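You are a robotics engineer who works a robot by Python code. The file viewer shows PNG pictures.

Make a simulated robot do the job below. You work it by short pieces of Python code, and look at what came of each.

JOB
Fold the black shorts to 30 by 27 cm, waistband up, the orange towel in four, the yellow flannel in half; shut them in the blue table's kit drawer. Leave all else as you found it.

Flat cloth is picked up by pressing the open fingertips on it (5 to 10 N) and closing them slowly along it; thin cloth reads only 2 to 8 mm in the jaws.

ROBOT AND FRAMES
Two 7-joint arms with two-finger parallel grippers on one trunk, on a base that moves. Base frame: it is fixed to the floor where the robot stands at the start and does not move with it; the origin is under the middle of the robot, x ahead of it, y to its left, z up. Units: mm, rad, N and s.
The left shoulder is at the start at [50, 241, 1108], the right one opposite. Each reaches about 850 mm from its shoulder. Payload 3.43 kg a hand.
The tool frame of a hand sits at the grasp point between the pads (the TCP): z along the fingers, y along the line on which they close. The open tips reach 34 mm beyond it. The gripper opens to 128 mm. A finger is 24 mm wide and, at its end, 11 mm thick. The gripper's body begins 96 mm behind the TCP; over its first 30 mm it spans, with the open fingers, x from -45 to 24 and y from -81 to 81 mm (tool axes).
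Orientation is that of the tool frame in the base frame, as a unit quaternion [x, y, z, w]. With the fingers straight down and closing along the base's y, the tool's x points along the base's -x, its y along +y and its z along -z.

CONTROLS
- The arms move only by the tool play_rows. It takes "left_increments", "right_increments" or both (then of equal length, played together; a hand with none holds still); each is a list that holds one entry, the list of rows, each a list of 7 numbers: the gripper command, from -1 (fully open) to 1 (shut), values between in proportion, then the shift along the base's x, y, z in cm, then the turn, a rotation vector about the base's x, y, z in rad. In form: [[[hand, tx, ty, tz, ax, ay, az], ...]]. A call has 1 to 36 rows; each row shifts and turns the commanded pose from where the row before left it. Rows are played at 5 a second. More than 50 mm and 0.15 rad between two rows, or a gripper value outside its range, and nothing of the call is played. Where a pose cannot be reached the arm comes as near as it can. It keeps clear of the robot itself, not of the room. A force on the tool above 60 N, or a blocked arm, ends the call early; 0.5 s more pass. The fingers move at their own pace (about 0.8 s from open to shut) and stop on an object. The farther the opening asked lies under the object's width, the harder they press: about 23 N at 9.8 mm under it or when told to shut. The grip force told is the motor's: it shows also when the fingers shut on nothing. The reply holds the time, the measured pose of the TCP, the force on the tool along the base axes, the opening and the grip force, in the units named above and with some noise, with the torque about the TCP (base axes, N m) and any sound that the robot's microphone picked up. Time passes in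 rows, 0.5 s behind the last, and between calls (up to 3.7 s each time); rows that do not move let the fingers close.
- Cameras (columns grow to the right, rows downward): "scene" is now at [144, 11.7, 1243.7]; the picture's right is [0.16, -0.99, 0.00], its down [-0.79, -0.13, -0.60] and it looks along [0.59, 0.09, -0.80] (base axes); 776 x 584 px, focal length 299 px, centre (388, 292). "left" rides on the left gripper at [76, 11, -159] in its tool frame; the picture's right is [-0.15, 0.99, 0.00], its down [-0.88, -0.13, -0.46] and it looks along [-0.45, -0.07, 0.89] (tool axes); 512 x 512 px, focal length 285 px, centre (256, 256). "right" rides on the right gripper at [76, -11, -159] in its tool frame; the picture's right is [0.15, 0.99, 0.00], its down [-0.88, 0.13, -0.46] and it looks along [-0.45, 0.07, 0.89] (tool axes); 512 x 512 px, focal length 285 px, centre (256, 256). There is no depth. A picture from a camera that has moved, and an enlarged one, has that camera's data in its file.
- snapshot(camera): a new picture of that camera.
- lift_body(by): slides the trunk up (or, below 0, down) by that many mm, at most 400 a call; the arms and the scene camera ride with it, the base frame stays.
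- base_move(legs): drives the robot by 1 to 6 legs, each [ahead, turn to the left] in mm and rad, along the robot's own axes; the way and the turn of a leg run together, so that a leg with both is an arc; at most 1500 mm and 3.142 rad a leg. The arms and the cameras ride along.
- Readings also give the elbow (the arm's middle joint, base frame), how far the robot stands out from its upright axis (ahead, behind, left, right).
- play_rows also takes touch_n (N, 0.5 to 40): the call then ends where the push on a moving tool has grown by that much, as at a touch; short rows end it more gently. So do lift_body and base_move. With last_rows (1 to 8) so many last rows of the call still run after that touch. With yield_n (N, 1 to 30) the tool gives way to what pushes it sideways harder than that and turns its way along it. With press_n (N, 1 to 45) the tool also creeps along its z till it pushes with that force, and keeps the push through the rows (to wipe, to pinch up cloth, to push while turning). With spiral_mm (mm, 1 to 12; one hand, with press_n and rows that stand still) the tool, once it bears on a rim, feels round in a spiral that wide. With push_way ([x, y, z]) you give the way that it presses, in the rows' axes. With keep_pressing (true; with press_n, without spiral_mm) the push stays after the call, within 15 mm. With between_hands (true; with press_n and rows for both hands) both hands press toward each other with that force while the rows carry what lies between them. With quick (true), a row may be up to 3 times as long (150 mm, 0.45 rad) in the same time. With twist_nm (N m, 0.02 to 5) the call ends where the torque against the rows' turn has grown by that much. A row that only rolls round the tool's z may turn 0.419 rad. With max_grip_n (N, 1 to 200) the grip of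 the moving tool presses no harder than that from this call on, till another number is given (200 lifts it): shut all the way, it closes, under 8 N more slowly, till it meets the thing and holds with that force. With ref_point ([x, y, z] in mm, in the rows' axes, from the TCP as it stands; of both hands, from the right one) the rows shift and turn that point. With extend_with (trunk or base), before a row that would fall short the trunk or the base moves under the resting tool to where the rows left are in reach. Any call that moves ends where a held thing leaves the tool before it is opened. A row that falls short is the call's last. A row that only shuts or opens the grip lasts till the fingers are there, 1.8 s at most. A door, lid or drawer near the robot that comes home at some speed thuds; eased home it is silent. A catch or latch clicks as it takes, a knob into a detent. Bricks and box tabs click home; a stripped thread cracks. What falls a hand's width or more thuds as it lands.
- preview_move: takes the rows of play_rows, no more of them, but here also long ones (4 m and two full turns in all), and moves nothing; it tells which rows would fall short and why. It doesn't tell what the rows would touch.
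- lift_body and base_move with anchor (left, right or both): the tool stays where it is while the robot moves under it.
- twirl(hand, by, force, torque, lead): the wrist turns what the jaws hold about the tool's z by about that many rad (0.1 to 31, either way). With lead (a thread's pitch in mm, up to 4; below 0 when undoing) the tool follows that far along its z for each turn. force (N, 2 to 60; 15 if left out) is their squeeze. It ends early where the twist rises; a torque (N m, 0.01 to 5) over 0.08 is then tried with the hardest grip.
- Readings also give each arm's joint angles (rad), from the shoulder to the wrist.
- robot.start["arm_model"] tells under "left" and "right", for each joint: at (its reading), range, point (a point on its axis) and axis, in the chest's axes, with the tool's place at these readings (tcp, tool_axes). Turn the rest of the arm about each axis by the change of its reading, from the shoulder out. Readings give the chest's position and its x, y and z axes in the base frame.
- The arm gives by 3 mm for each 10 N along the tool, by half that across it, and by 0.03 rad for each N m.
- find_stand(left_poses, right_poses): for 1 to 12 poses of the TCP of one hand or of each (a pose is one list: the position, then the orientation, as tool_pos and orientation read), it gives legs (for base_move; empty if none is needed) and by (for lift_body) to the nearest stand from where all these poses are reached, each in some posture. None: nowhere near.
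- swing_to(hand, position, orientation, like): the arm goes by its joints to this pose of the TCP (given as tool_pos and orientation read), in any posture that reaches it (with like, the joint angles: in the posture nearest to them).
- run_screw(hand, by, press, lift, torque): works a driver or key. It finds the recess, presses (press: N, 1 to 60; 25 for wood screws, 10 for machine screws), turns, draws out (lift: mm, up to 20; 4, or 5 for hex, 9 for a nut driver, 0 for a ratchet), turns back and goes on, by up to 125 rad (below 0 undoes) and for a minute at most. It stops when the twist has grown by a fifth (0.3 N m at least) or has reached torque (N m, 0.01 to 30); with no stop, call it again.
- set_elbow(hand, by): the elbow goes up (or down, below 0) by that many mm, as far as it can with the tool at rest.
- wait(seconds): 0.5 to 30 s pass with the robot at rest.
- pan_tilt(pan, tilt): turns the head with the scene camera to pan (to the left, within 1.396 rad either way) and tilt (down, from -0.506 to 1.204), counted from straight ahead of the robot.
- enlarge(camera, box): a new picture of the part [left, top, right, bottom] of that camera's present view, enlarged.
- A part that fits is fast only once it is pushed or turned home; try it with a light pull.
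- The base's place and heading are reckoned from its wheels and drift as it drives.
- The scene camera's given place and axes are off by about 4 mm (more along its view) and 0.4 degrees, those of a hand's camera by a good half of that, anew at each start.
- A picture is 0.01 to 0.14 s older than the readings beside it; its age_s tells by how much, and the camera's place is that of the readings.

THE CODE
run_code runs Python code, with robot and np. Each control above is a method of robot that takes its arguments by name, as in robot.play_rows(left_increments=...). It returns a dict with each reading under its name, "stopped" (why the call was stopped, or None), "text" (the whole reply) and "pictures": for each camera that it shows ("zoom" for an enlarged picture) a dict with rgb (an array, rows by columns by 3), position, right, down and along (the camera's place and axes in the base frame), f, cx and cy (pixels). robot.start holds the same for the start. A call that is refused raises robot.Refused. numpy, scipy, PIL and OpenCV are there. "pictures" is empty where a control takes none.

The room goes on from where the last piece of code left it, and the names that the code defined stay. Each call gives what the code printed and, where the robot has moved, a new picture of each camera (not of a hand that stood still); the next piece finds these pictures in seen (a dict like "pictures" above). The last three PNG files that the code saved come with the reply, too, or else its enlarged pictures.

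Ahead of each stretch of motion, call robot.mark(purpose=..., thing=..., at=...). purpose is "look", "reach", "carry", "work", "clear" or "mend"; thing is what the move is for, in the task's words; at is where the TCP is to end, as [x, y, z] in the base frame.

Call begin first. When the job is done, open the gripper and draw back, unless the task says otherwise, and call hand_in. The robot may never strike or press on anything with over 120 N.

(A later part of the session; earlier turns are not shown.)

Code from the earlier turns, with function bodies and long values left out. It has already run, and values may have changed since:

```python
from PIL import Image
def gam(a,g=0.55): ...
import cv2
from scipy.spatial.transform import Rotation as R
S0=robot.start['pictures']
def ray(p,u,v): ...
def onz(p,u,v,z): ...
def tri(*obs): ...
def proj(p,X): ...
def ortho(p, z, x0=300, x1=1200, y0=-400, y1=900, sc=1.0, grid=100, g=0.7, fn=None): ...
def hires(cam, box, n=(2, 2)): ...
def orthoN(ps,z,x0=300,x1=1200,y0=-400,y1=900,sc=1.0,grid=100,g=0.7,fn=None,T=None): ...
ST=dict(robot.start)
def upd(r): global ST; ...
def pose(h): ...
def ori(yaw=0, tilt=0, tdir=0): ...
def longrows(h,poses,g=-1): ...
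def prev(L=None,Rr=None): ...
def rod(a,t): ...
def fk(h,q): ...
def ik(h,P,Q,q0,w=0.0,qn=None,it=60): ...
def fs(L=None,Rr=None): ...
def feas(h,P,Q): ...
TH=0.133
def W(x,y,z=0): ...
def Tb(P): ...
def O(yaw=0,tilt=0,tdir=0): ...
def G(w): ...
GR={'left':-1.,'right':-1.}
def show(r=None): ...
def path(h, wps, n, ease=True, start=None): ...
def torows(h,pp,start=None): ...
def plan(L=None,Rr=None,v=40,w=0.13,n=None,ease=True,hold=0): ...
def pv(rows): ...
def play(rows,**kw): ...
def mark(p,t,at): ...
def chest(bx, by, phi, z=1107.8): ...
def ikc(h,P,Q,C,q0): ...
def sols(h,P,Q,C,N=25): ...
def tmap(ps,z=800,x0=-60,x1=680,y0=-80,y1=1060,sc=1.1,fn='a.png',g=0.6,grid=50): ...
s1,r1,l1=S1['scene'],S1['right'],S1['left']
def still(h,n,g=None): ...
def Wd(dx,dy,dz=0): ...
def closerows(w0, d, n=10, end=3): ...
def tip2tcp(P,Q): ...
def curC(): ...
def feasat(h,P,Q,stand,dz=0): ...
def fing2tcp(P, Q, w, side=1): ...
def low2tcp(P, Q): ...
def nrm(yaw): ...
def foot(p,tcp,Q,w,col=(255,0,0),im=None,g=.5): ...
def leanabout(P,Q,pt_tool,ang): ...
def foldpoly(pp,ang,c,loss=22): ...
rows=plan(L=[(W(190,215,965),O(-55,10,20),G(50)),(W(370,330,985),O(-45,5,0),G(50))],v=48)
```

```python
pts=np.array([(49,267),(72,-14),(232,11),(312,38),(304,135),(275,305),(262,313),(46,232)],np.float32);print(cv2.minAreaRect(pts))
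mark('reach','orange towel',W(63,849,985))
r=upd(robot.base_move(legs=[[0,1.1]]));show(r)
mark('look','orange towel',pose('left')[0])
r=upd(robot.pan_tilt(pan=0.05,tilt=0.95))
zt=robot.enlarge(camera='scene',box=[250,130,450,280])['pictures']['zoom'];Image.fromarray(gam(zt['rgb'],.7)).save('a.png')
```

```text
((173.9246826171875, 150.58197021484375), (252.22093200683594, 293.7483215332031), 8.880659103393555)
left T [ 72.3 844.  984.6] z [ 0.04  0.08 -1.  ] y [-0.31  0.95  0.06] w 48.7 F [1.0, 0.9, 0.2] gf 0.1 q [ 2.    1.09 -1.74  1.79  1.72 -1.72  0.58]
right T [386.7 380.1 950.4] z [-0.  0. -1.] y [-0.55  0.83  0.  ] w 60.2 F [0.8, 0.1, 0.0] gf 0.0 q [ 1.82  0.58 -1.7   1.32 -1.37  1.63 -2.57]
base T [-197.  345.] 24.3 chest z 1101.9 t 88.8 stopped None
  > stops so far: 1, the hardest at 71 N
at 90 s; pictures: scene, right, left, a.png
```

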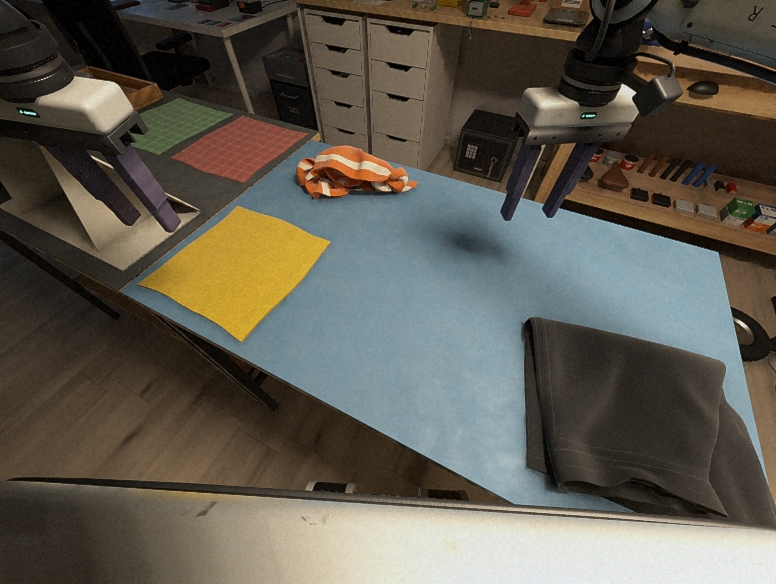

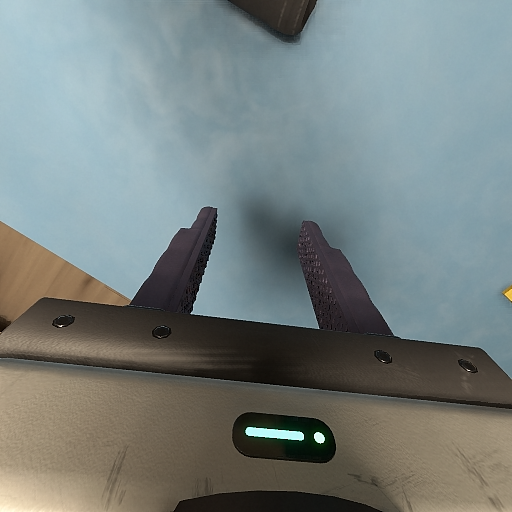

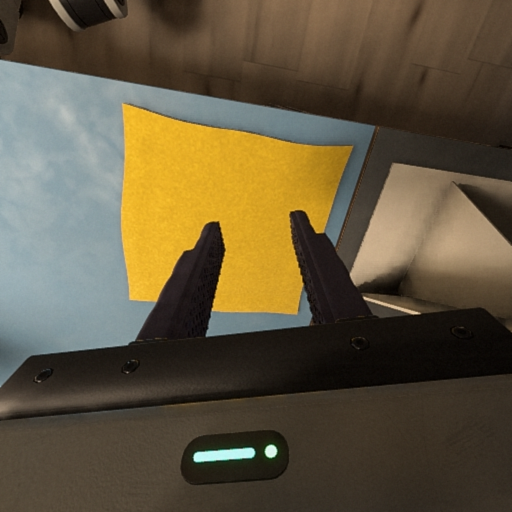

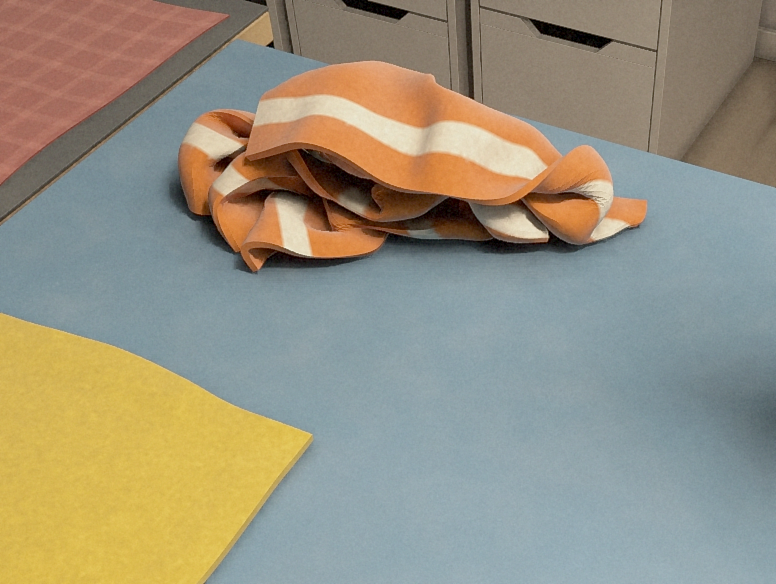

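```python
S7=dict(seen)
za=robot.enlarge(camera='scene',box=[288,138,368,205])['pictures']['zoom'];Image.fromarray(gam(za['rgb'],.6)).resize((1164,876),Image.LANCZOS).save('a.png')
zb=robot.enlarge(camera='scene',box=[345,140,425,205])['pictures']['zoom'];Image.fromarray(gam(zb['rgb'],.6)).resize((1164,876),Image.LANCZOS).save('b.png')
s0=S0['scene']
z0=np.array(Image.open('/workdir/runs/start0/002_zoom.png').convert('RGB')) if __import__('os').path.exists('/workdir/runs/start0/002_zoom.png') else None
print(z0 is None, __import__('os').listdir('.')[:20])
print('right tip',[(Tb(X).round(),e) for X,e in [tri((zt,646,200),(s1,303,171),(s0,291,152.5))]])
print('near tip',[(Tb(X).round(),e) for X,e in [tri((zt,255,271),(s1,197,214))]])
print('top corner',[(Tb(X).round(),e) for X,e in [tri((zt,247,156),(s1,184,181))]])
```

```text
True ['now.json', '.link', '.new', 'a.png', '.mark', 'c.png', '.shown', 'printed.txt', 'pics', 'b.png']
right tip [(array([526., 631., 808.]), [np.float64(2.5), np.float64(1.4), np.float64(3.4)])]
near tip [(array([316., 766., 855.]), [np.float64(3.4), np.float64(3.4)])]
top corner [(array([378., 810., 874.]), [np.float64(4.8), np.float64(4.8)])]
at 90 s; pictures: a.png, b.png
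```

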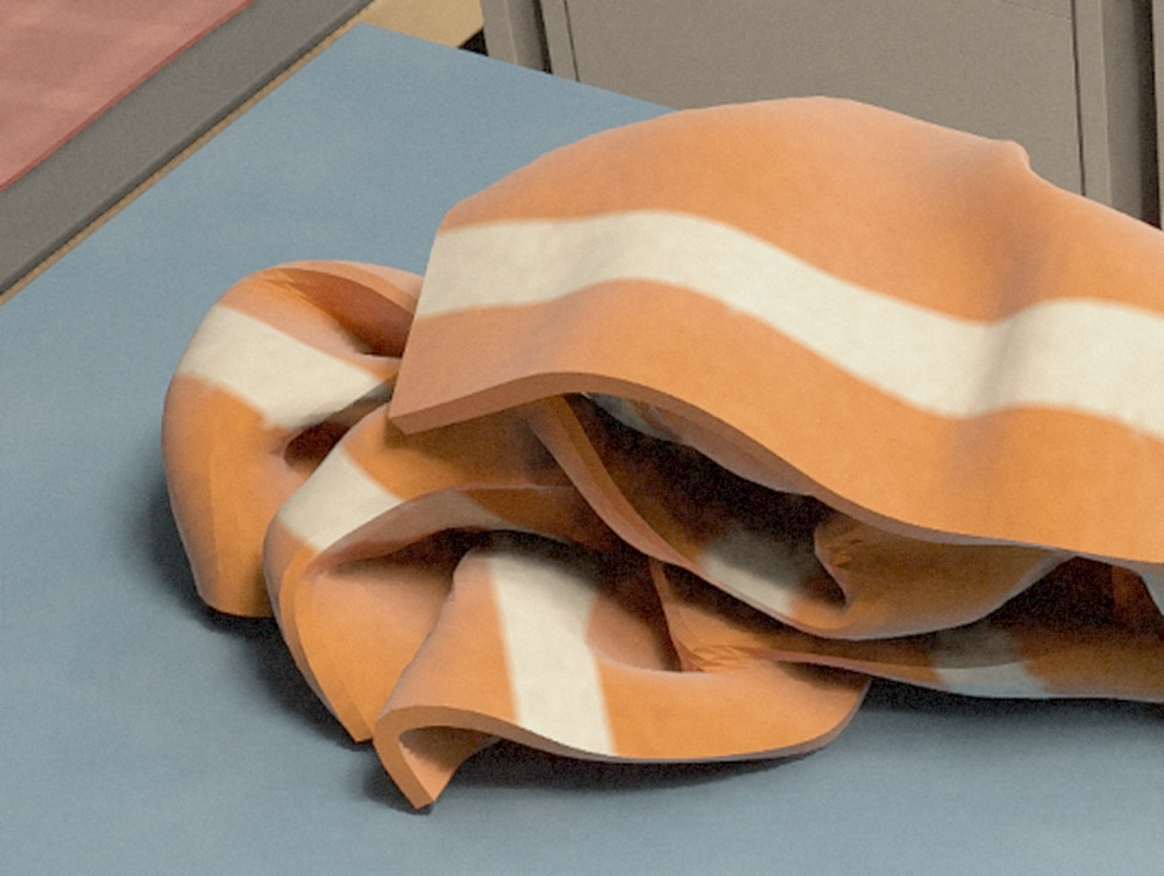

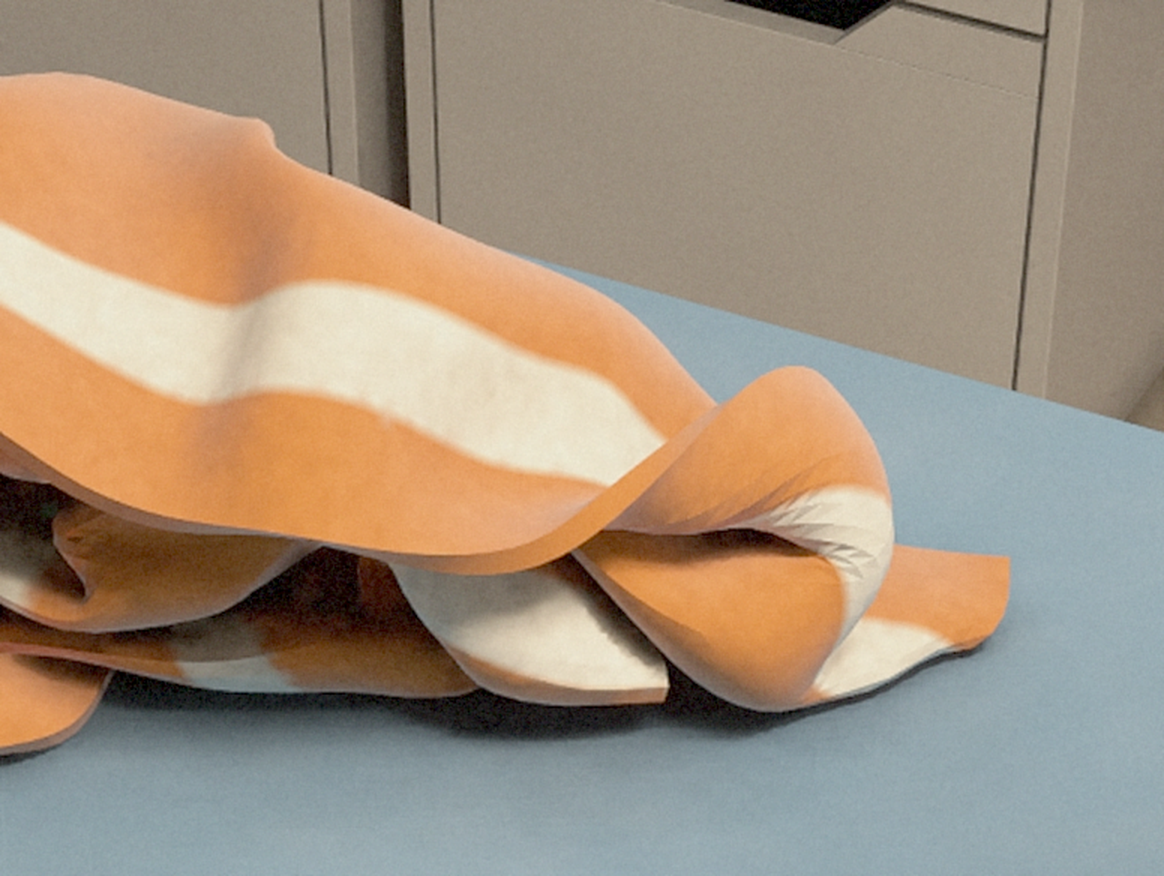

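```python
def RB(x,y,z):
    o,Rb=curC();return o+Rb.apply([x,y,0])+[0,0,z]
def ORB(yaw=0,tilt=0,tdir=0): return curC()[1]*ori(yaw,tilt,tdir)
rows=plan(Rr=[(RB(430,-230,1040),ORB(0,15,0),G(60))],v=40)
if 'every row' in pv(rows):
    mark('reach','orange towel',W(290,470,1040))
    r=play(rows)
    r=upd(robot.base_move(legs=[[0,np.radians(88.5-24.3)],[195,0],[0,np.radians(20-88.5)]]));show(r)
    zt2=robot.enlarge(camera='scene',box=[310,120,490,255])['pictures']['zoom'];Image.fromarray(gam(zt2['rgb'],.7)).save('a.png')
```

```text
preview 5 rows: every row is in reach
left T [-444.  1053.7  984.6] z [-0.04  0.08 -1.  ] y [-0.95  0.29  0.06] w 48.7 F [0.8, 2.1, 1.2] gf 0.1 q [ 2.    1.09 -1.74  1.79  1.72 -1.72  0.58]
right T [ 116.   924.5 1039.9] z [ 0.05  0.25 -0.97] y [-0.98  0.19 -0.  ] w 60.2 F [2.3, 0.0, -0.7] gf 0.0 q [ 2.06  0.95 -1.58  2.01 -1.38  1.67 -2.07]
base T [-194.  547.] 78.7 chest z 1101.9 t 99.2 stopped stopped in leg 3: the robot was blocked (the scanner: something stands in the base's way); the commanded pose is now the measured one
  > stops so far: 2, the hardest at 71 N
  > stopped in leg 3: the robot was blocked (the scanner: something stands in the base's way); the commanded pose is now the measured one
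at 99 s; pictures: scene, right, left, a.png
```

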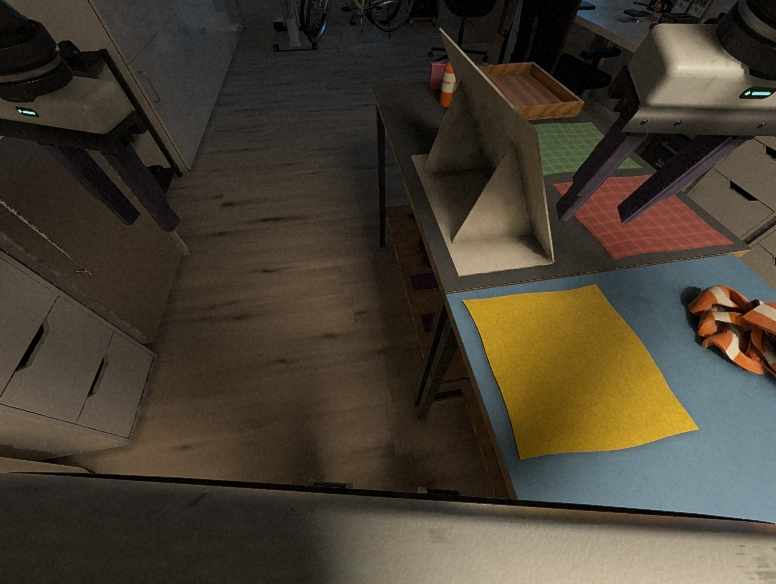

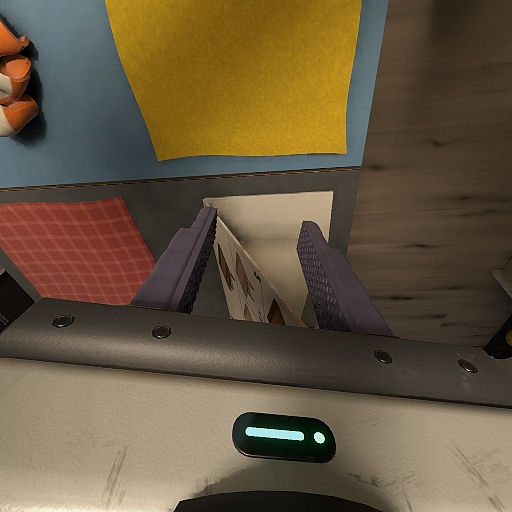

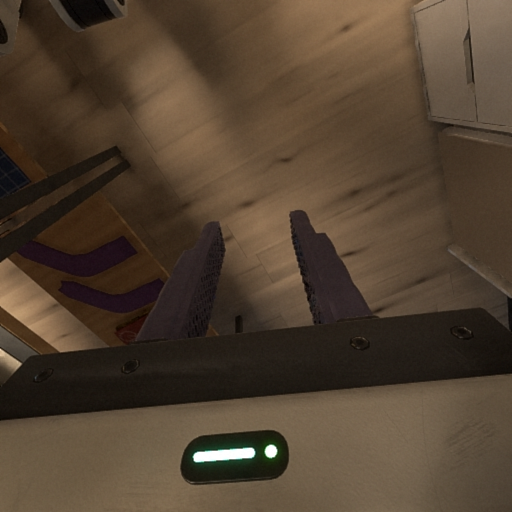

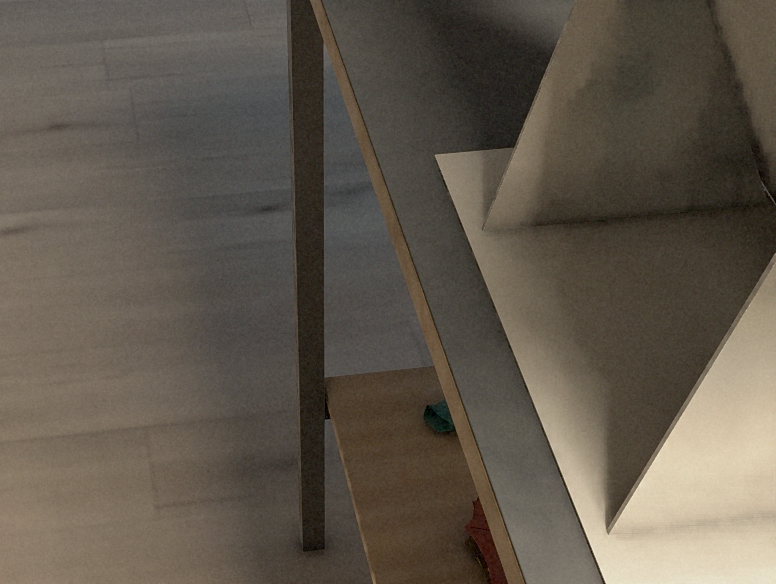

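```python
S8=dict(seen);s8=S8['scene']
print('near edge',[Tb(onz(s8,*uv,799)).round() for uv in[(446,294),(512,492),(480,395)]])
print('flannel',[Tb(onz(s8,*uv,802)).round() for uv in[(463,300),(520,458),(698,430),(596,285)]])
print('cabinet',[Tb(onz(s8,*uv,0)).round() for uv in[(130,440),(155,355),(90,462),(186,253),(420,418)]])
l8=S8['left'];print('left cam',[Tb(onz(l8,*uv,0)).round() for uv in[(411,8),(428,121),(124,160)]], 'wheel',Tb(onz(l8,95,30,180)).round())
print(r['text'])
z=robot.enlarge(camera='scene',box=[380,330,600,510])['pictures']['zoom'];Image.fromarray(gam(z['rgb'],.45)).save('a.png')
z=robot.enlarge(camera='right',box=[190,190,330,330])['pictures']['zoom'];Image.fromarray(gam(z['rgb'],.6)).save('b.png')
z=robot.enlarge(camera='left',box=[0,0,220,300])['pictures']['zoom'];Image.fromarray(gam(z['rgb'],.45)).save('c.png')
```

```text
near edge [array([-22., 976., 799.]), array([-17., 678., 799.]), array([-18., 795., 799.])]
flannel [array([  4., 957., 802.]), array([  6., 711., 802.]), array([255., 708., 802.]), array([252., 954., 802.])]
cabinet [array([-1098.,  1022.,     0.]), array([-1109.,  1367.,     0.]), array([-1216.,   966.,     0.]), array([-1124.,  1986.,     0.]), array([ -5., 943.,   0.])]
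left cam [array([-1089.,  1015.,     0.]), array([-1094.,  1378.,     0.]), array([  0., 999.,   0.])] wheel [-214.  701.  180.]
t: 99.2
left_tool_pos: [-104.8, 704.5, 984.6]
left_orientation: [-0.646, 0.762, 0.044, 0.004]
left_ft_force: [0.8, 2.1, 1.2]
left_wrist_torque: [-0.44, 0.1, 0.01]
left_width: 48.7
left_gripper_force: 0.1
left_joint angles: [2.004, 1.094, -1.744, 1.792, 1.723, -1.717, 0.583]
left_elbow: [-282.0, 460.0, 1166.0]
right_tool_pos: [467.4, 650.7, 1039.9]
right_orientation: [-0.68, 0.722, 0.088, 0.096]
right_ft_force: [2.3, 0.0, -0.7]
right_wrist_torque: [0.02, 0.19, 0.19]
right_width: 60.2
right_gripper_force: 0.0
right_joint angles: [2.058, 0.946, -1.581, 2.009, -1.379, 1.674, -2.07]
right_elbow: [706.0, 429.0, 1194.0]
trunk travel left (down, up): [-273.0, 128.0]
robot x, y, heading: [209.8, 235.0, 1.506]
stands out: [490.0, 280.0, 570.0, 540.0]
chest position: [212.6, 233.9, 1101.9]
chest axes: [[0.0601, 0.9982, 0.0], [-0.9982, 0.0601, 0.0], [0.0, 0.0, 1.0]]
head pan, tilt: [0.051, 0.951]
stops so far: 2, the hardest at 71 N
stopped in leg 3: the robot was blocked (the scanner: something stands in the base's way); the commanded pose is now the measured one
at 99 s; pictures: a.png, b.png, c.png
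```

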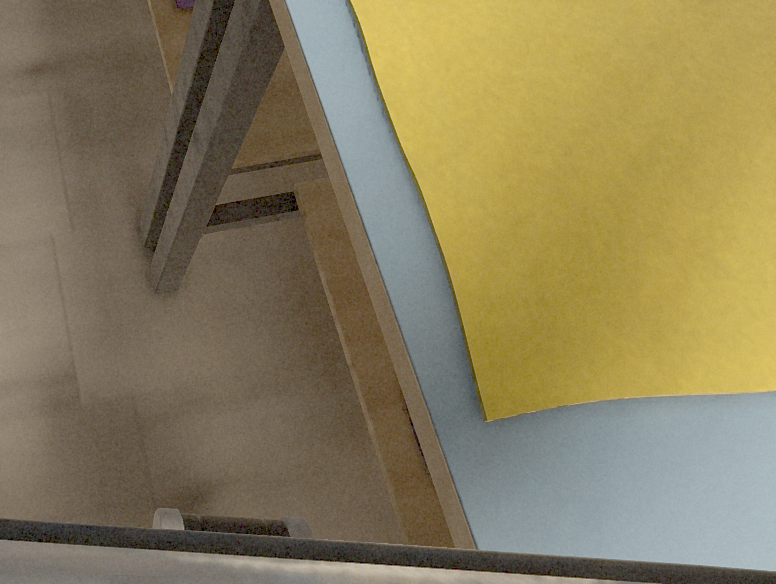

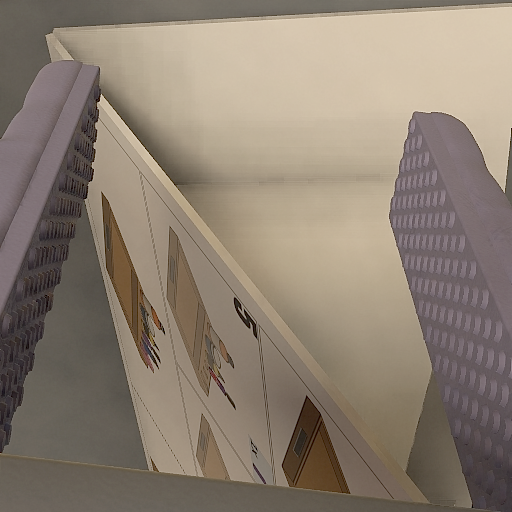

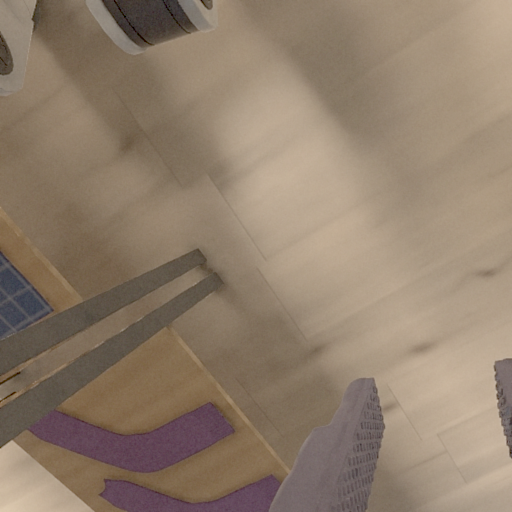

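```python
mark('mend','orange towel (base clear of the shelf)',W(290,430,1040))
r=upd(robot.base_move(legs=[[-110,-0.27],[0,np.radians(27-78.7)+0.27]]));show(r)
s9=robot.snapshot(camera='scene')['pictures']['scene']
tl=hires('scene',[100,120,760,510],(2,2))
tmap([s9]+tl,z=800);
```

```text
left T [ 23.5 950.9 984.7] z [ 0.04  0.08 -1.  ] y [-0.35  0.94  0.06] w 48.7 F [2.6, 0.0, -0.1] gf 0.1 q [ 2.    1.09 -1.74  1.79  1.72 -1.72  0.58]
right T [ 260.8  427.1 1039.8] z [ 0.23  0.11 -0.97] y [-0.44  0.9  -0.  ] w 60.2 F [0.7, -1.1, -1.2] gf 0.0 q [ 2.06  0.95 -1.58  2.01 -1.38  1.67 -2.07]
base T [-223.  442.] 26.4 chest z 1101.9 t 102.3 stopped None
  > stops so far: 2, the hardest at 71 N
at 102 s; pictures: scene, right, left, a.png
```

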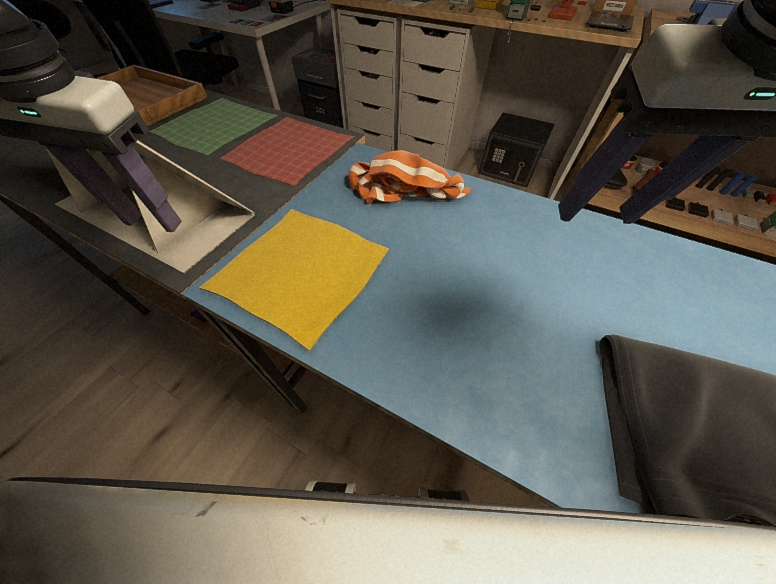

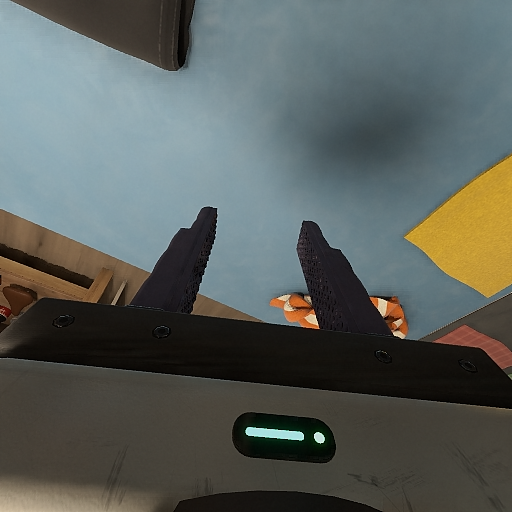

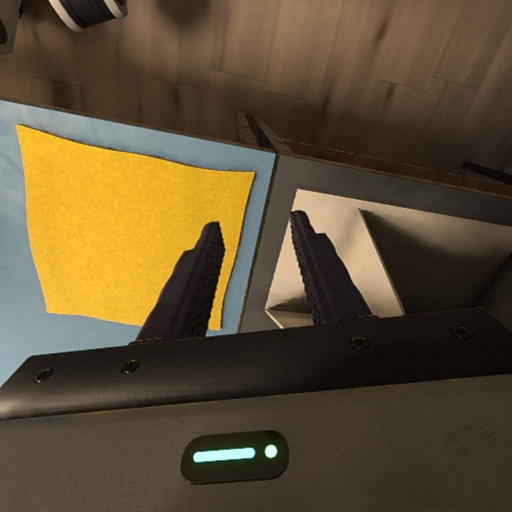

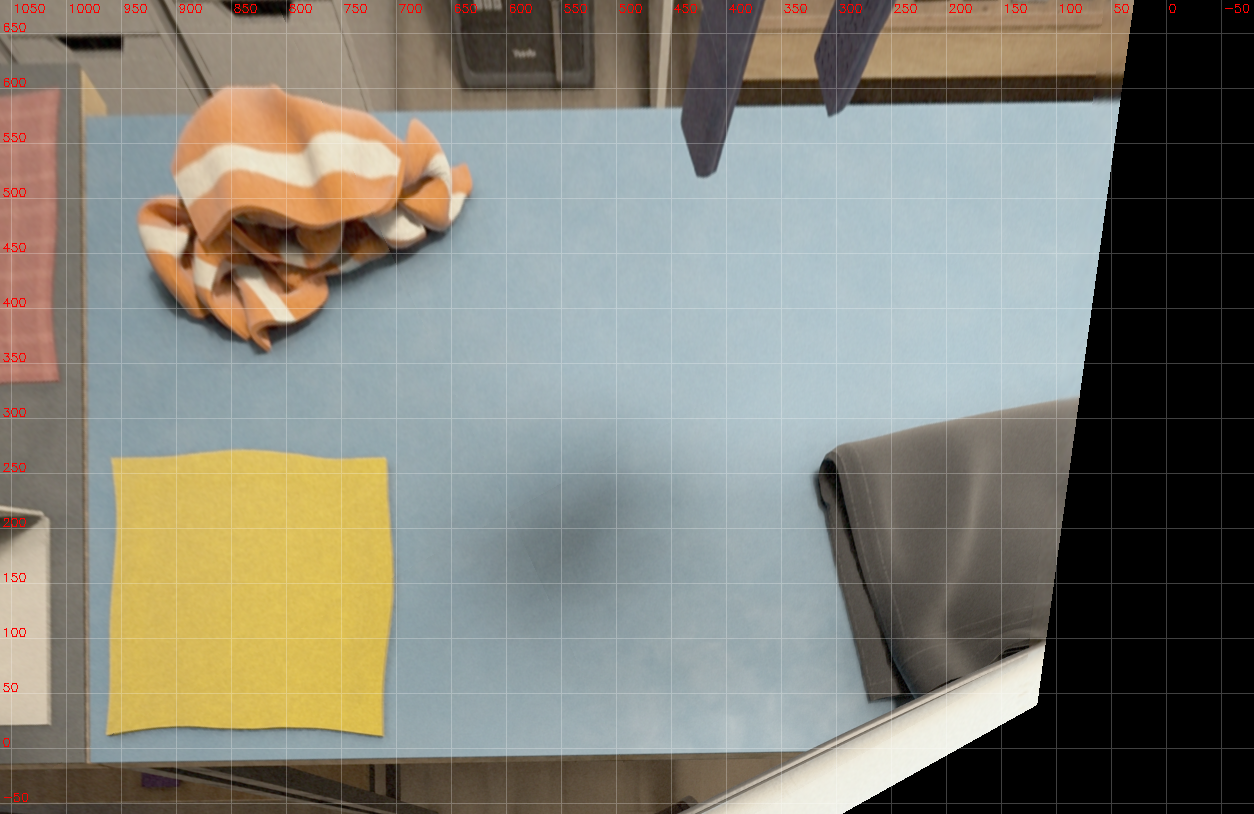

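```python
o,d=ray(s8,530,120);a=Tb(o);b=Tb(o+d)-a;print('card top corner',(a+b*(1012-a[1])/b[1]).round())
TO=W(2,0)[:2];TH=TH+0.014
S9=dict(seen)
zc=robot.enlarge(camera='scene',box=[340,138,480,220])['pictures']['zoom'];Image.fromarray(gam(zc['rgb'],.6)).save('a.png')
zr=robot.enlarge(camera='right',box=[265,240,415,390])['pictures']['zoom'];Image.fromarray(gam(zr['rgb'],.6)).save('b.png')
show()
```

```text
card top corner [  40. 1012. 1075.]
left T [ 34.8 950.5 984.7] z [ 0.04  0.08 -1.  ] y [-0.33  0.94  0.06] w 48.7 F [2.6, 0.0, -0.1] gf 0.1 q [ 2.    1.09 -1.74  1.79  1.72 -1.72  0.58]
right T [ 264.8  423.4 1039.8] z [ 0.23  0.11 -0.97] y [-0.43  0.9  -0.  ] w 60.2 F [0.7, -1.1, -1.2] gf 0.0 q [ 2.06  0.95 -1.58  2.01 -1.38  1.67 -2.07]
base T [-219.  445.] 25.6 chest z 1101.9 t 102.3 stopped None
at 102 s; pictures: a.png, b.png
```

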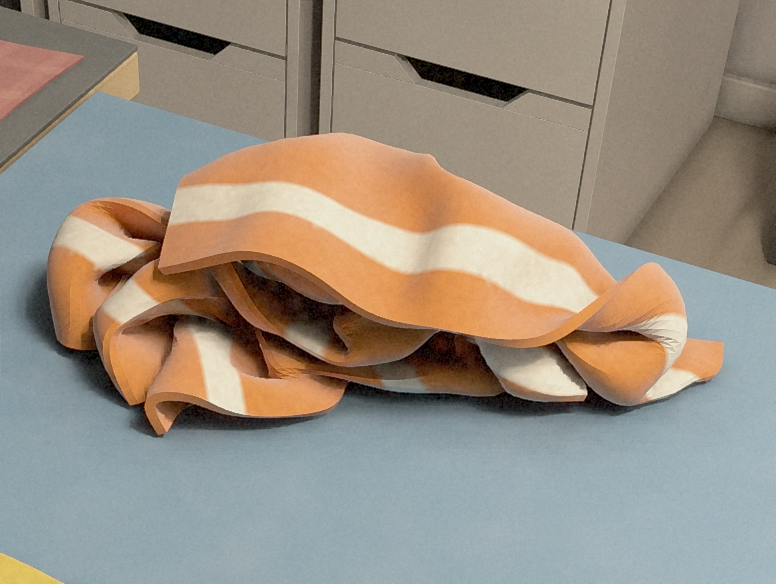

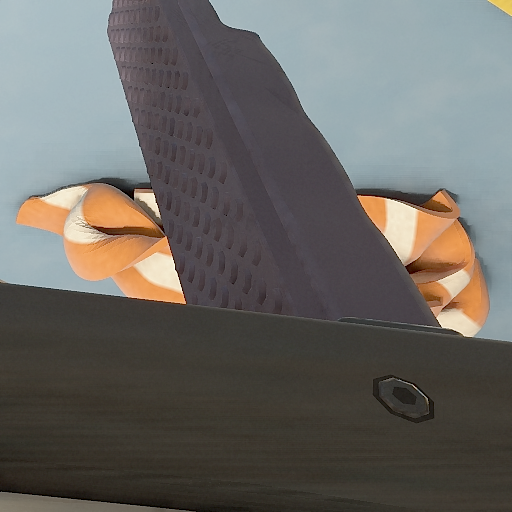

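```python
X,e=tri((zc,723,342),(zr,17,224));print('B',Tb(X).round(),e)
X,e=tri((zc,586,400),(zr,135,189));print('C',Tb(X).round(),e)
X,e=tri((zc,161,435),(zr,443,189));print('near tip',Tb(X).round(),e)
# left: fingers nearly level, closing vertically, camera to one side
def Ofwd(az,pitch,roll=0):
    # fingers point to azimuth az, pitch down; roll 0: closing level with camera below ; use +-90 for upright closing
    return O(az,90-pitch,az)*R.from_euler('z',roll,degrees=True)
C=chest(-219,445,25.6,1102)
for roll in(90,-90):
    Q=Ofwd(5,28,roll);print(roll,'cam side',(R.from_euler('z',-TH)*Q).apply([1,0,0]).round(2))
    print(ikc('left',W(400,830,850),Q,C,ST['left_joint angles'])[:3])
for Q in(O(-90,20,90),O(90,20,90),O(-70,25,20),O(-60,30,30)):
    print(ikc('right',W(520,635,840),Q,C,ST['right_joint angles'])[:3])
```

```text
B [543. 632. 802.] [np.float64(5.0), np.float64(5.0)]
C [478. 669. 802.] [np.float64(4.4), np.float64(4.4)]
near tip [381. 818. 795.] [np.float64(3.6), np.float64(3.6)]
90 cam side [-0.09  1.   -0.  ]
(array([ 1.50930045,  0.43138355, -1.94499157,  1.31281871,  0.34353734,
       -0.47851831, -0.06511051]), np.float64(0.002552713292245483), np.float64(3.5971033366073278e-06))
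-90 cam side [ 0.09 -1.    0.  ]
(array([ 1.25763826,  0.46923104, -1.52668589,  1.31278735,  0.42521443,
       -0.56956399,  2.63487649]), np.float64(0.0038175765554640095), np.float64(2.368379338063922e-05))
(array([ 1.53229401,  0.21334671, -1.72491789,  0.50410304, -1.16817673,
        1.15994056, -0.89648206]), np.float64(45.690602072490485), np.float64(0.0510442592954893))
(array([ 1.82378844,  0.59439612, -2.04464063,  1.26744559, -1.82422563,
        0.75316982, -2.97197   ]), np.float64(153.05851221873087), np.float64(0.733104368523585))
(array([ 1.50270854, -0.04087774, -1.6623046 ,  0.26277103, -1.69064957,
        1.08411808, -1.11479919]), np.float64(0.013498533410576241), np.float64(3.105269815926825e-05))
(array([ 1.50642974,  0.18096305, -1.67726879,  0.66296725, -1.75719934,
        0.97420524, -1.07810493]), np.float64(0.002472437489677165), np.float64(5.9583602511319604e-06))
at 102 s; pictures: none, as the robot has not moved
```

```python
QA=Ofwd(5,28,90);QB=O(32,30,32)
rows=plan(L=[(W(90,880,975),O(0,15,30),G(48)),(W(220,835,935),Ofwd(5,48,55),G(44)),(tip2tcp(W(355,828,872),QA),QA,G(40))],
          Rr=[(W(420,540,960),O(30,25,30),G(45)),(low2tcp(W(522,622,850),QB),QB,G(36))],v=42)
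if 'every row' in pv(rows):
    mark('reach','orange towel, two corners',tip2tcp(W(355,828,872),QA))
    r=play(rows);show(r)
    zs=robot.enlarge(camera='scene',box=[320,118,500,230])['pictures']['zoom'];Image.fromarray(gam(zs['rgb'],.6)).save('a.png')
    zl=robot.enlarge(camera='left',box=[140,100,380,340])['pictures']['zoom'];Image.fromarray(gam(zl['rgb'],.6)).save('b.png')
    zr=robot.enlarge(camera='right',box=[160,110,380,330])['pictures']['zoom'];Image.fromarray(gam(zr['rgb'],.6)).save('c.png')
```

```text
preview 21 rows: every row is in reach
left T [325.2 824.7 888.6] z [ 0.88  0.08 -0.47] y [0.47 0.04 0.88] w 39.6 F [-2.2, 0.6, -1.6] gf 0.0 q [ 1.54  0.67 -1.86  1.71  0.35 -0.67 -0.14]
right T [515.5 617.6 884.8] z [ 0.42  0.27 -0.87] y [-0.53  0.85  0.  ] w 38.4 F [0.7, -1.0, -3.3] gf 0.0 q [ 1.59  0.27 -1.66  0.79 -1.72  1.04 -2.67]
base T [-219.  445.] 25.6 chest z 1100.6 t 107.0 stopped None
  > left joints allow a turn about the tool's z of: [3.665, -4.887]
  > right joints allow a turn about the tool's z of: [5.76, -0.349]
  > stops so far: 2, the hardest at 71 N
at 107 s; pictures: scene, right, left, a.png, b.png, c.png
```

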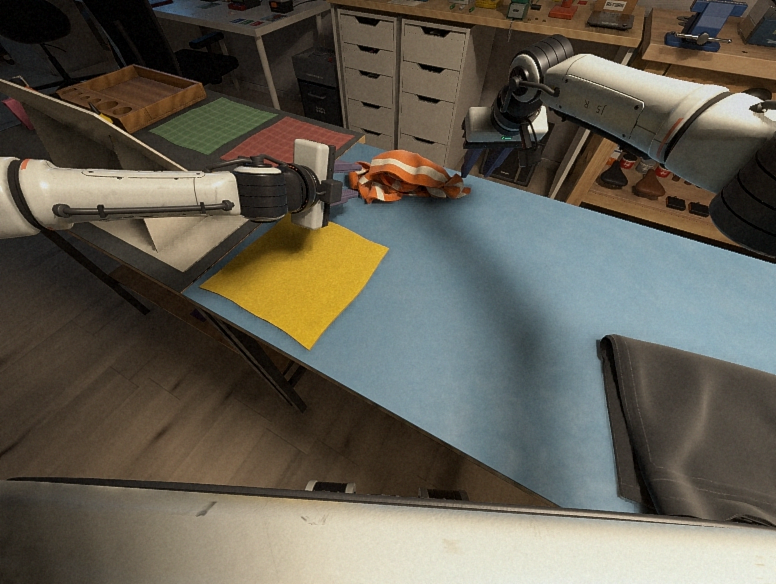

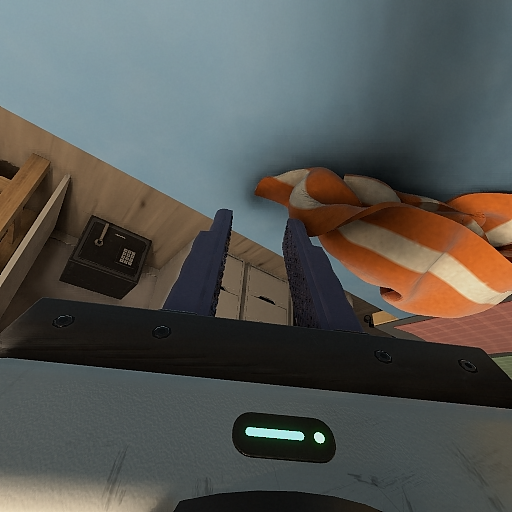

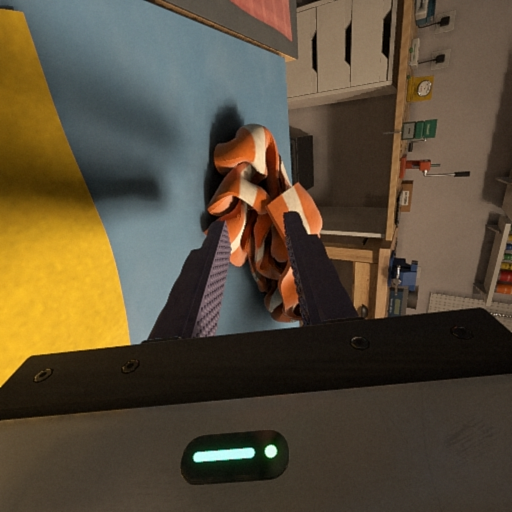

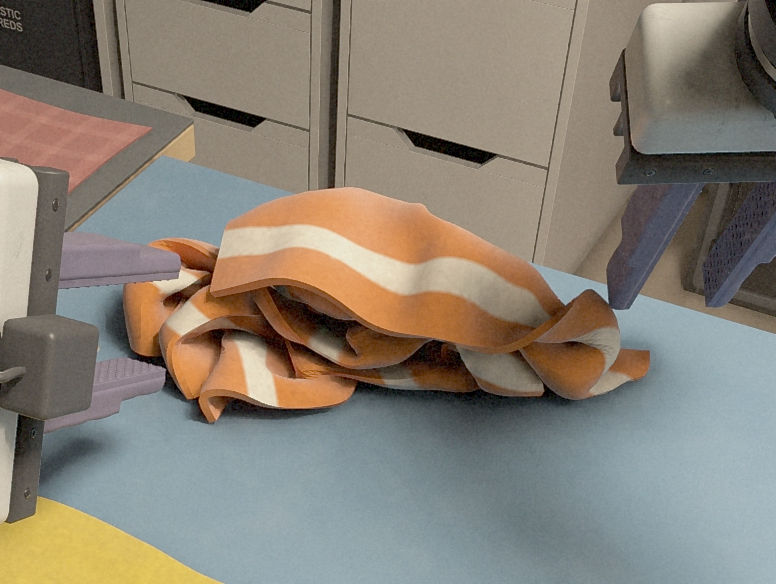

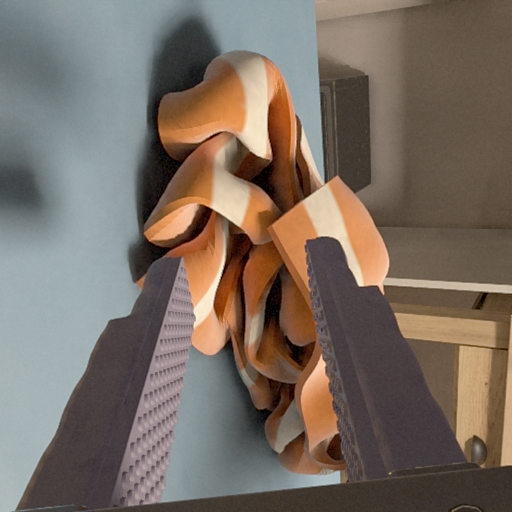

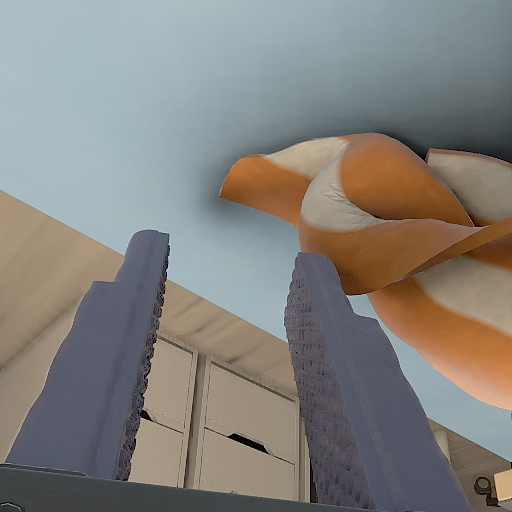

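```python
im=None
for h in('left','right'):
    p,q=pose(h);im=foot(zs,p,q,ST[h+'_width'],im=im,g=.6)
Image.fromarray(im).save('a.png')
for nm,o in[('A',((zs,212,294),(zl,269,229))),('A stripe0',((zs,219,257),(zl,304,200))),('A stripe1',((zs,225,231),(zl,327,184))),('B',((zs,650,351),(zr,219,195))),('Bbend',((zs,646,375),(zr,244,156))),('Bstripe',((zs,633,378),(zr,266,156))),('C',((zs,542,393),(zr,429,151)))]:
    X,e=tri(*o);print(nm,Tb(X).round(),e)
print([Tb(onz(zr,*uv,803)).round() for uv in[(219,195),(244,156),(266,156),(298,222),(310,178),(345,138),(429,151)]])
```

```text
A [409. 829. 851.] [np.float64(3.3), np.float64(3.3)]
A stripe0 [430. 837. 859.] [np.float64(3.7), np.float64(3.7)]
A stripe1 [443. 841. 864.] [np.float64(3.6), np.float64(3.6)]
B [548. 632. 797.] [np.float64(3.7), np.float64(3.7)]
Bbend [528. 628. 795.] [np.float64(3.7), np.float64(3.7)]
Bstripe [522. 633. 796.] [np.float64(3.9), np.float64(3.9)]
C [480. 670. 801.] [np.float64(3.6), np.float64(3.6)]
[array([546., 633., 803.]), array([525., 628., 803.]), array([520., 633., 803.]), array([536., 665., 803.]), array([517., 652., 803.]), array([496., 648., 803.]), array([481., 673., 803.])]
at 107 s; pictures: a.png
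```

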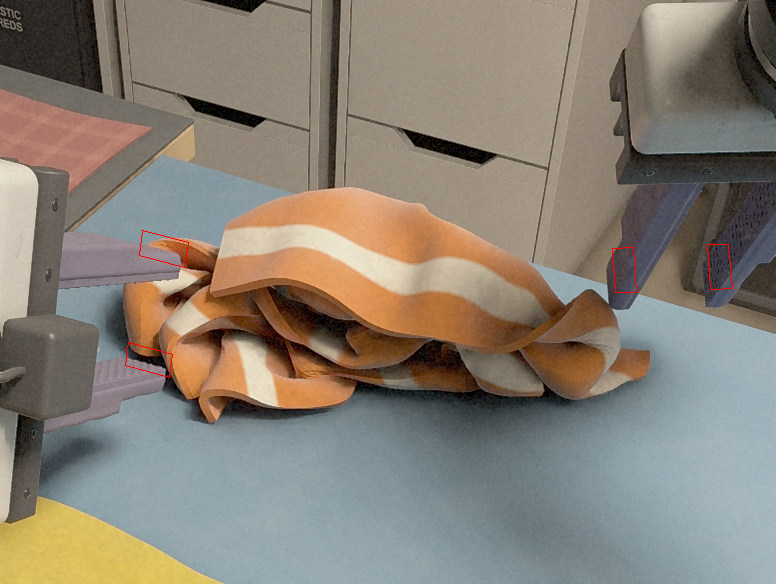

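```python
def fix(p,du=-6/1289,dv=15/1289):
    q=dict(p);M=np.array([p['right'],p['down'],p['along']]).T
    M=M@R.from_rotvec([dv,-du,0]).as_matrix();q['right'],q['down'],q['along']=M.T;return q
zsf=fix(zs)
print(proj(zs,W(400,800,850)),proj(zsf,W(400,800,850)))
for nm,o in[('A',((zsf,212,294),(zl,269,229))),('A stripe0',((zsf,219,257),(zl,304,200))),('A stripe1',((zsf,225,231),(zl,327,184))),('B',((zsf,650,351),(zr,219,195))),('Bbend',((zsf,646,375),(zr,244,156))),('Bstripe',((zsf,633,378),(zr,266,156))),('C',((zsf,542,393),(zr,429,151)))]:
    X,e=tri(*o);print(nm,Tb(X).round(),e)
X,e=tri((zsf,256,286),(zl,291,275));print('edge',Tb(X).round(),e)
```

```text
[253.09690542 314.27125125] [247.27956159 331.25127322]
A [415. 829. 853.] [np.float64(0.9), np.float64(0.9)]
A stripe0 [436. 837. 860.] [np.float64(0.5), np.float64(0.5)]
A stripe1 [451. 841. 866.] [np.float64(0.5), np.float64(0.5)]
B [537. 627. 813.] [np.float64(0.6), np.float64(0.6)]
Bbend [519. 622. 811.] [np.float64(0.9), np.float64(0.9)]
Bstripe [514. 628. 810.] [np.float64(1.1), np.float64(1.1)]
C [477. 665. 812.] [np.float64(0.5), np.float64(0.5)]
edge [421. 807. 859.] [np.float64(1.8), np.float64(1.8)]
at 107 s; pictures: none, as the robot has not moved
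```

```python
QA=Ofwd(14,22,90)*R.from_euler('z',0);QB=O(22,31,22)
rows=plan(L=[(tip2tcp(W(395,811,864),QA),QA,G(34),.55),(tip2tcp(W(443,822,862),QA),QA,G(34),1)],
          Rr=[(low2tcp(W(535,622,828),QB),QB,G(36),.5),(low2tcp(W(530,629,805),QB),QB,G(36),1)],n=10,hold=2)
if 'every row' in pv(rows):
    mark('reach','orange towel, two corners',tip2tcp(W(443,822,862),QA))
    r=play(rows);show(r)
    zs=robot.enlarge(camera='scene',box=[330,130,500,225])['pictures']['zoom'];Image.fromarray(gam(zs['rgb'],.6)).save('a.png')
    zl=robot.enlarge(camera='left',box=[170,130,350,310])['pictures']['zoom'];Image.fromarray(gam(zl['rgb'],.6)).save('b.png')
    zr=robot.enlarge(camera='right',box=[170,130,350,310])['pictures']['zoom'];Image.fromarray(gam(zr['rgb'],.6)).save('c.png')
```

```text
preview 12 rows: every row is in reach
left T [412.  815.5 873.7] z [ 0.9   0.22 -0.38] y [0.37 0.09 0.93] w 35.8 F [0.8, 2.4, -1.1] gf 0.0 q [ 1.38  0.36 -1.75  1.3   0.16 -0.74  0.  ]
right T [524.  625.4 842.8] z [ 0.49  0.2  -0.85] y [-0.38  0.93 -0.  ] w 37.9 F [2.7, -4.1, 2.6] gf 0.1 q [ 1.51  0.17 -1.73  0.66 -1.82  0.97 -2.46]
base T [-219.  445.] 25.6 chest z 1108.6 t 110.3 stopped None
  > left joints allow a turn about the tool's z of: [3.84, -4.189]
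  > right joints allow a turn about the tool's z of: [5.585, -0.524]
  > stops so far: 2, the hardest at 71 N
at 110 s; pictures: scene, right, left, a.png, b.png, c.png
```

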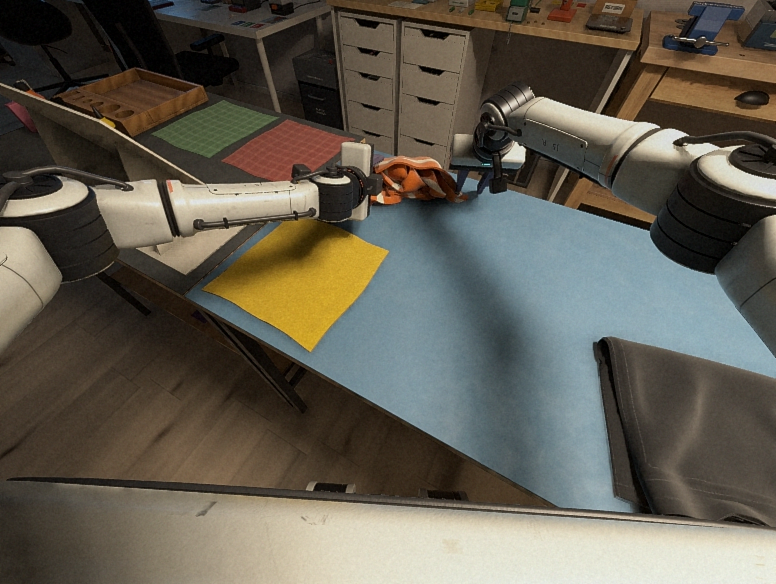

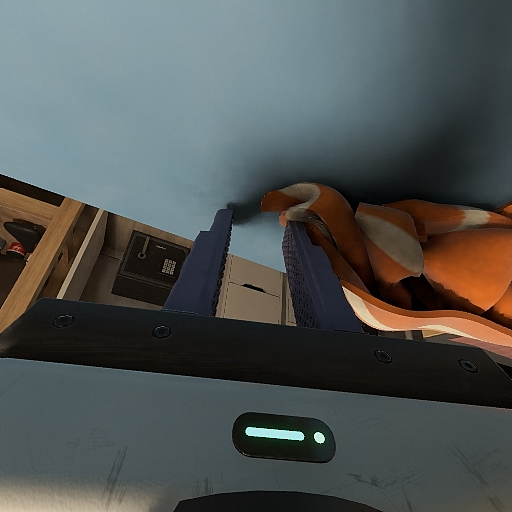

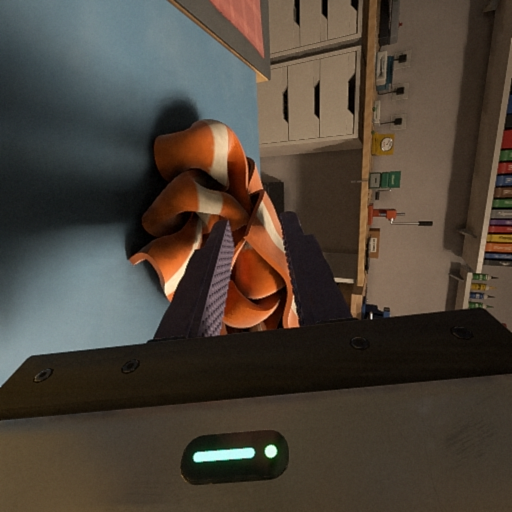

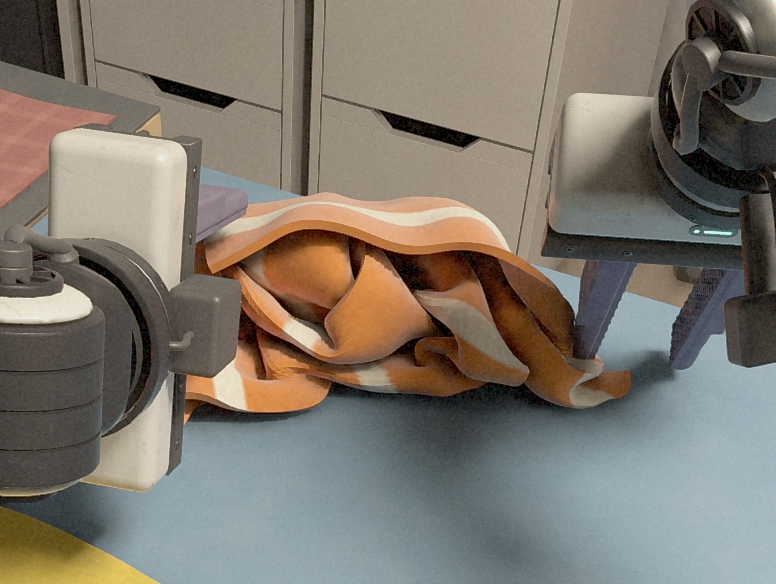

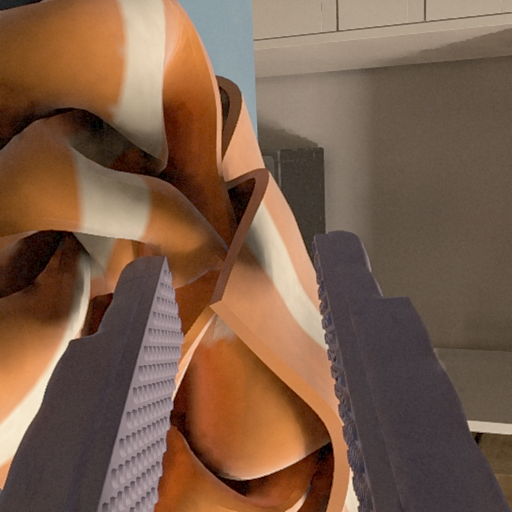

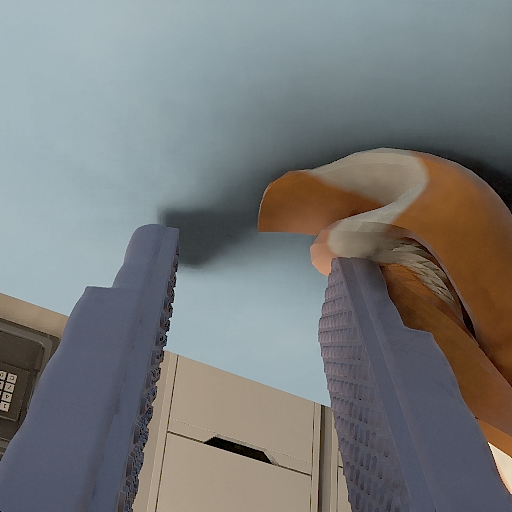

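```python
zsf=fix(zs)
def intool(h,X):
    p,q=pose(h);return q.inv().apply(X-p).round(1)
for nm,h,o in[('A','left',((zsf,211,270),(zl,215,305))),('B','right',((zsf,630,371),(zr,259,231))),('Bbend','right',((zsf,622,396),(zr,275,180))),('Bstripe','right',((zsf,610,396),(zr,305,170))),('fold','right',((zsf,600,357),(zr,315,245)))]:
    X,e=tri(*o);print(nm,Tb(X).round(),e,intool(h,X))
```

```text
A [431. 820. 859.] [np.float64(0.6), np.float64(0.6)] [ 0.1 -5.9 23.4]
B [523. 626. 811.] [np.float64(0.8), np.float64(0.8)] [17.   0.9 26.8]
Bbend [517. 626. 800.] [np.float64(0.7), np.float64(0.7)] [28.   3.1 32.9]
Bstripe [508. 629. 803.] [np.float64(0.3), np.float64(0.3)] [31.8  9.7 27.1]
fold [521. 641. 813.] [np.float64(1.7), np.float64(1.7)] [12.7 15.8 27.6]
at 110 s; pictures: none, as the robot has not moved
```

```python
pL,qL=pose('left');pR,qR=pose('right')
tL=pL+qL.apply([-8,3,15])+[0,0,5]
rows=plan(L=[(tL,qL,G(34))],Rr=[(pR+Wd(-12,-8,28),qR,G(36))],n=4,hold=1)
mark('reach','orange towel, corner',tL)
r=play(rows)
zs=robot.enlarge(camera='scene',box=[330,130,500,225])['pictures']['zoom'];Image.fromarray(gam(zs['rgb'],.6)).save('a.png')
zl=robot.enlarge(camera='left',box=[170,130,350,310])['pictures']['zoom'];Image.fromarray(gam(zl['rgb'],.6)).save('b.png')
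show(r)
```

```text
left T [429.1 811.5 875.7] z [ 0.9   0.22 -0.38] y [0.37 0.09 0.93] w 35.8 F [1.7, 3.0, -0.3] gf 0.1 q [ 1.39  0.3  -1.75  1.21  0.18 -0.7  -0.02]
right T [511.4 617.9 867.8] z [ 0.48  0.19 -0.85] y [-0.38  0.93 -0.  ] w 38.4 F [-0.3, -0.9, -3.5] gf 0.1 q [ 1.57  0.25 -1.74  0.84 -1.83  1.02 -2.38]
base T [-219.  445.] 25.6 chest z 1108.6 t 111.5 stopped None
  > left joints allow a turn about the tool's z of: [3.665, -4.189]
  > right joints allow a turn about the tool's z of: [5.585, -0.524]
  > stops so far: 2, the hardest at 71 N
at 112 s; pictures: scene, right, left, a.png, b.png
```

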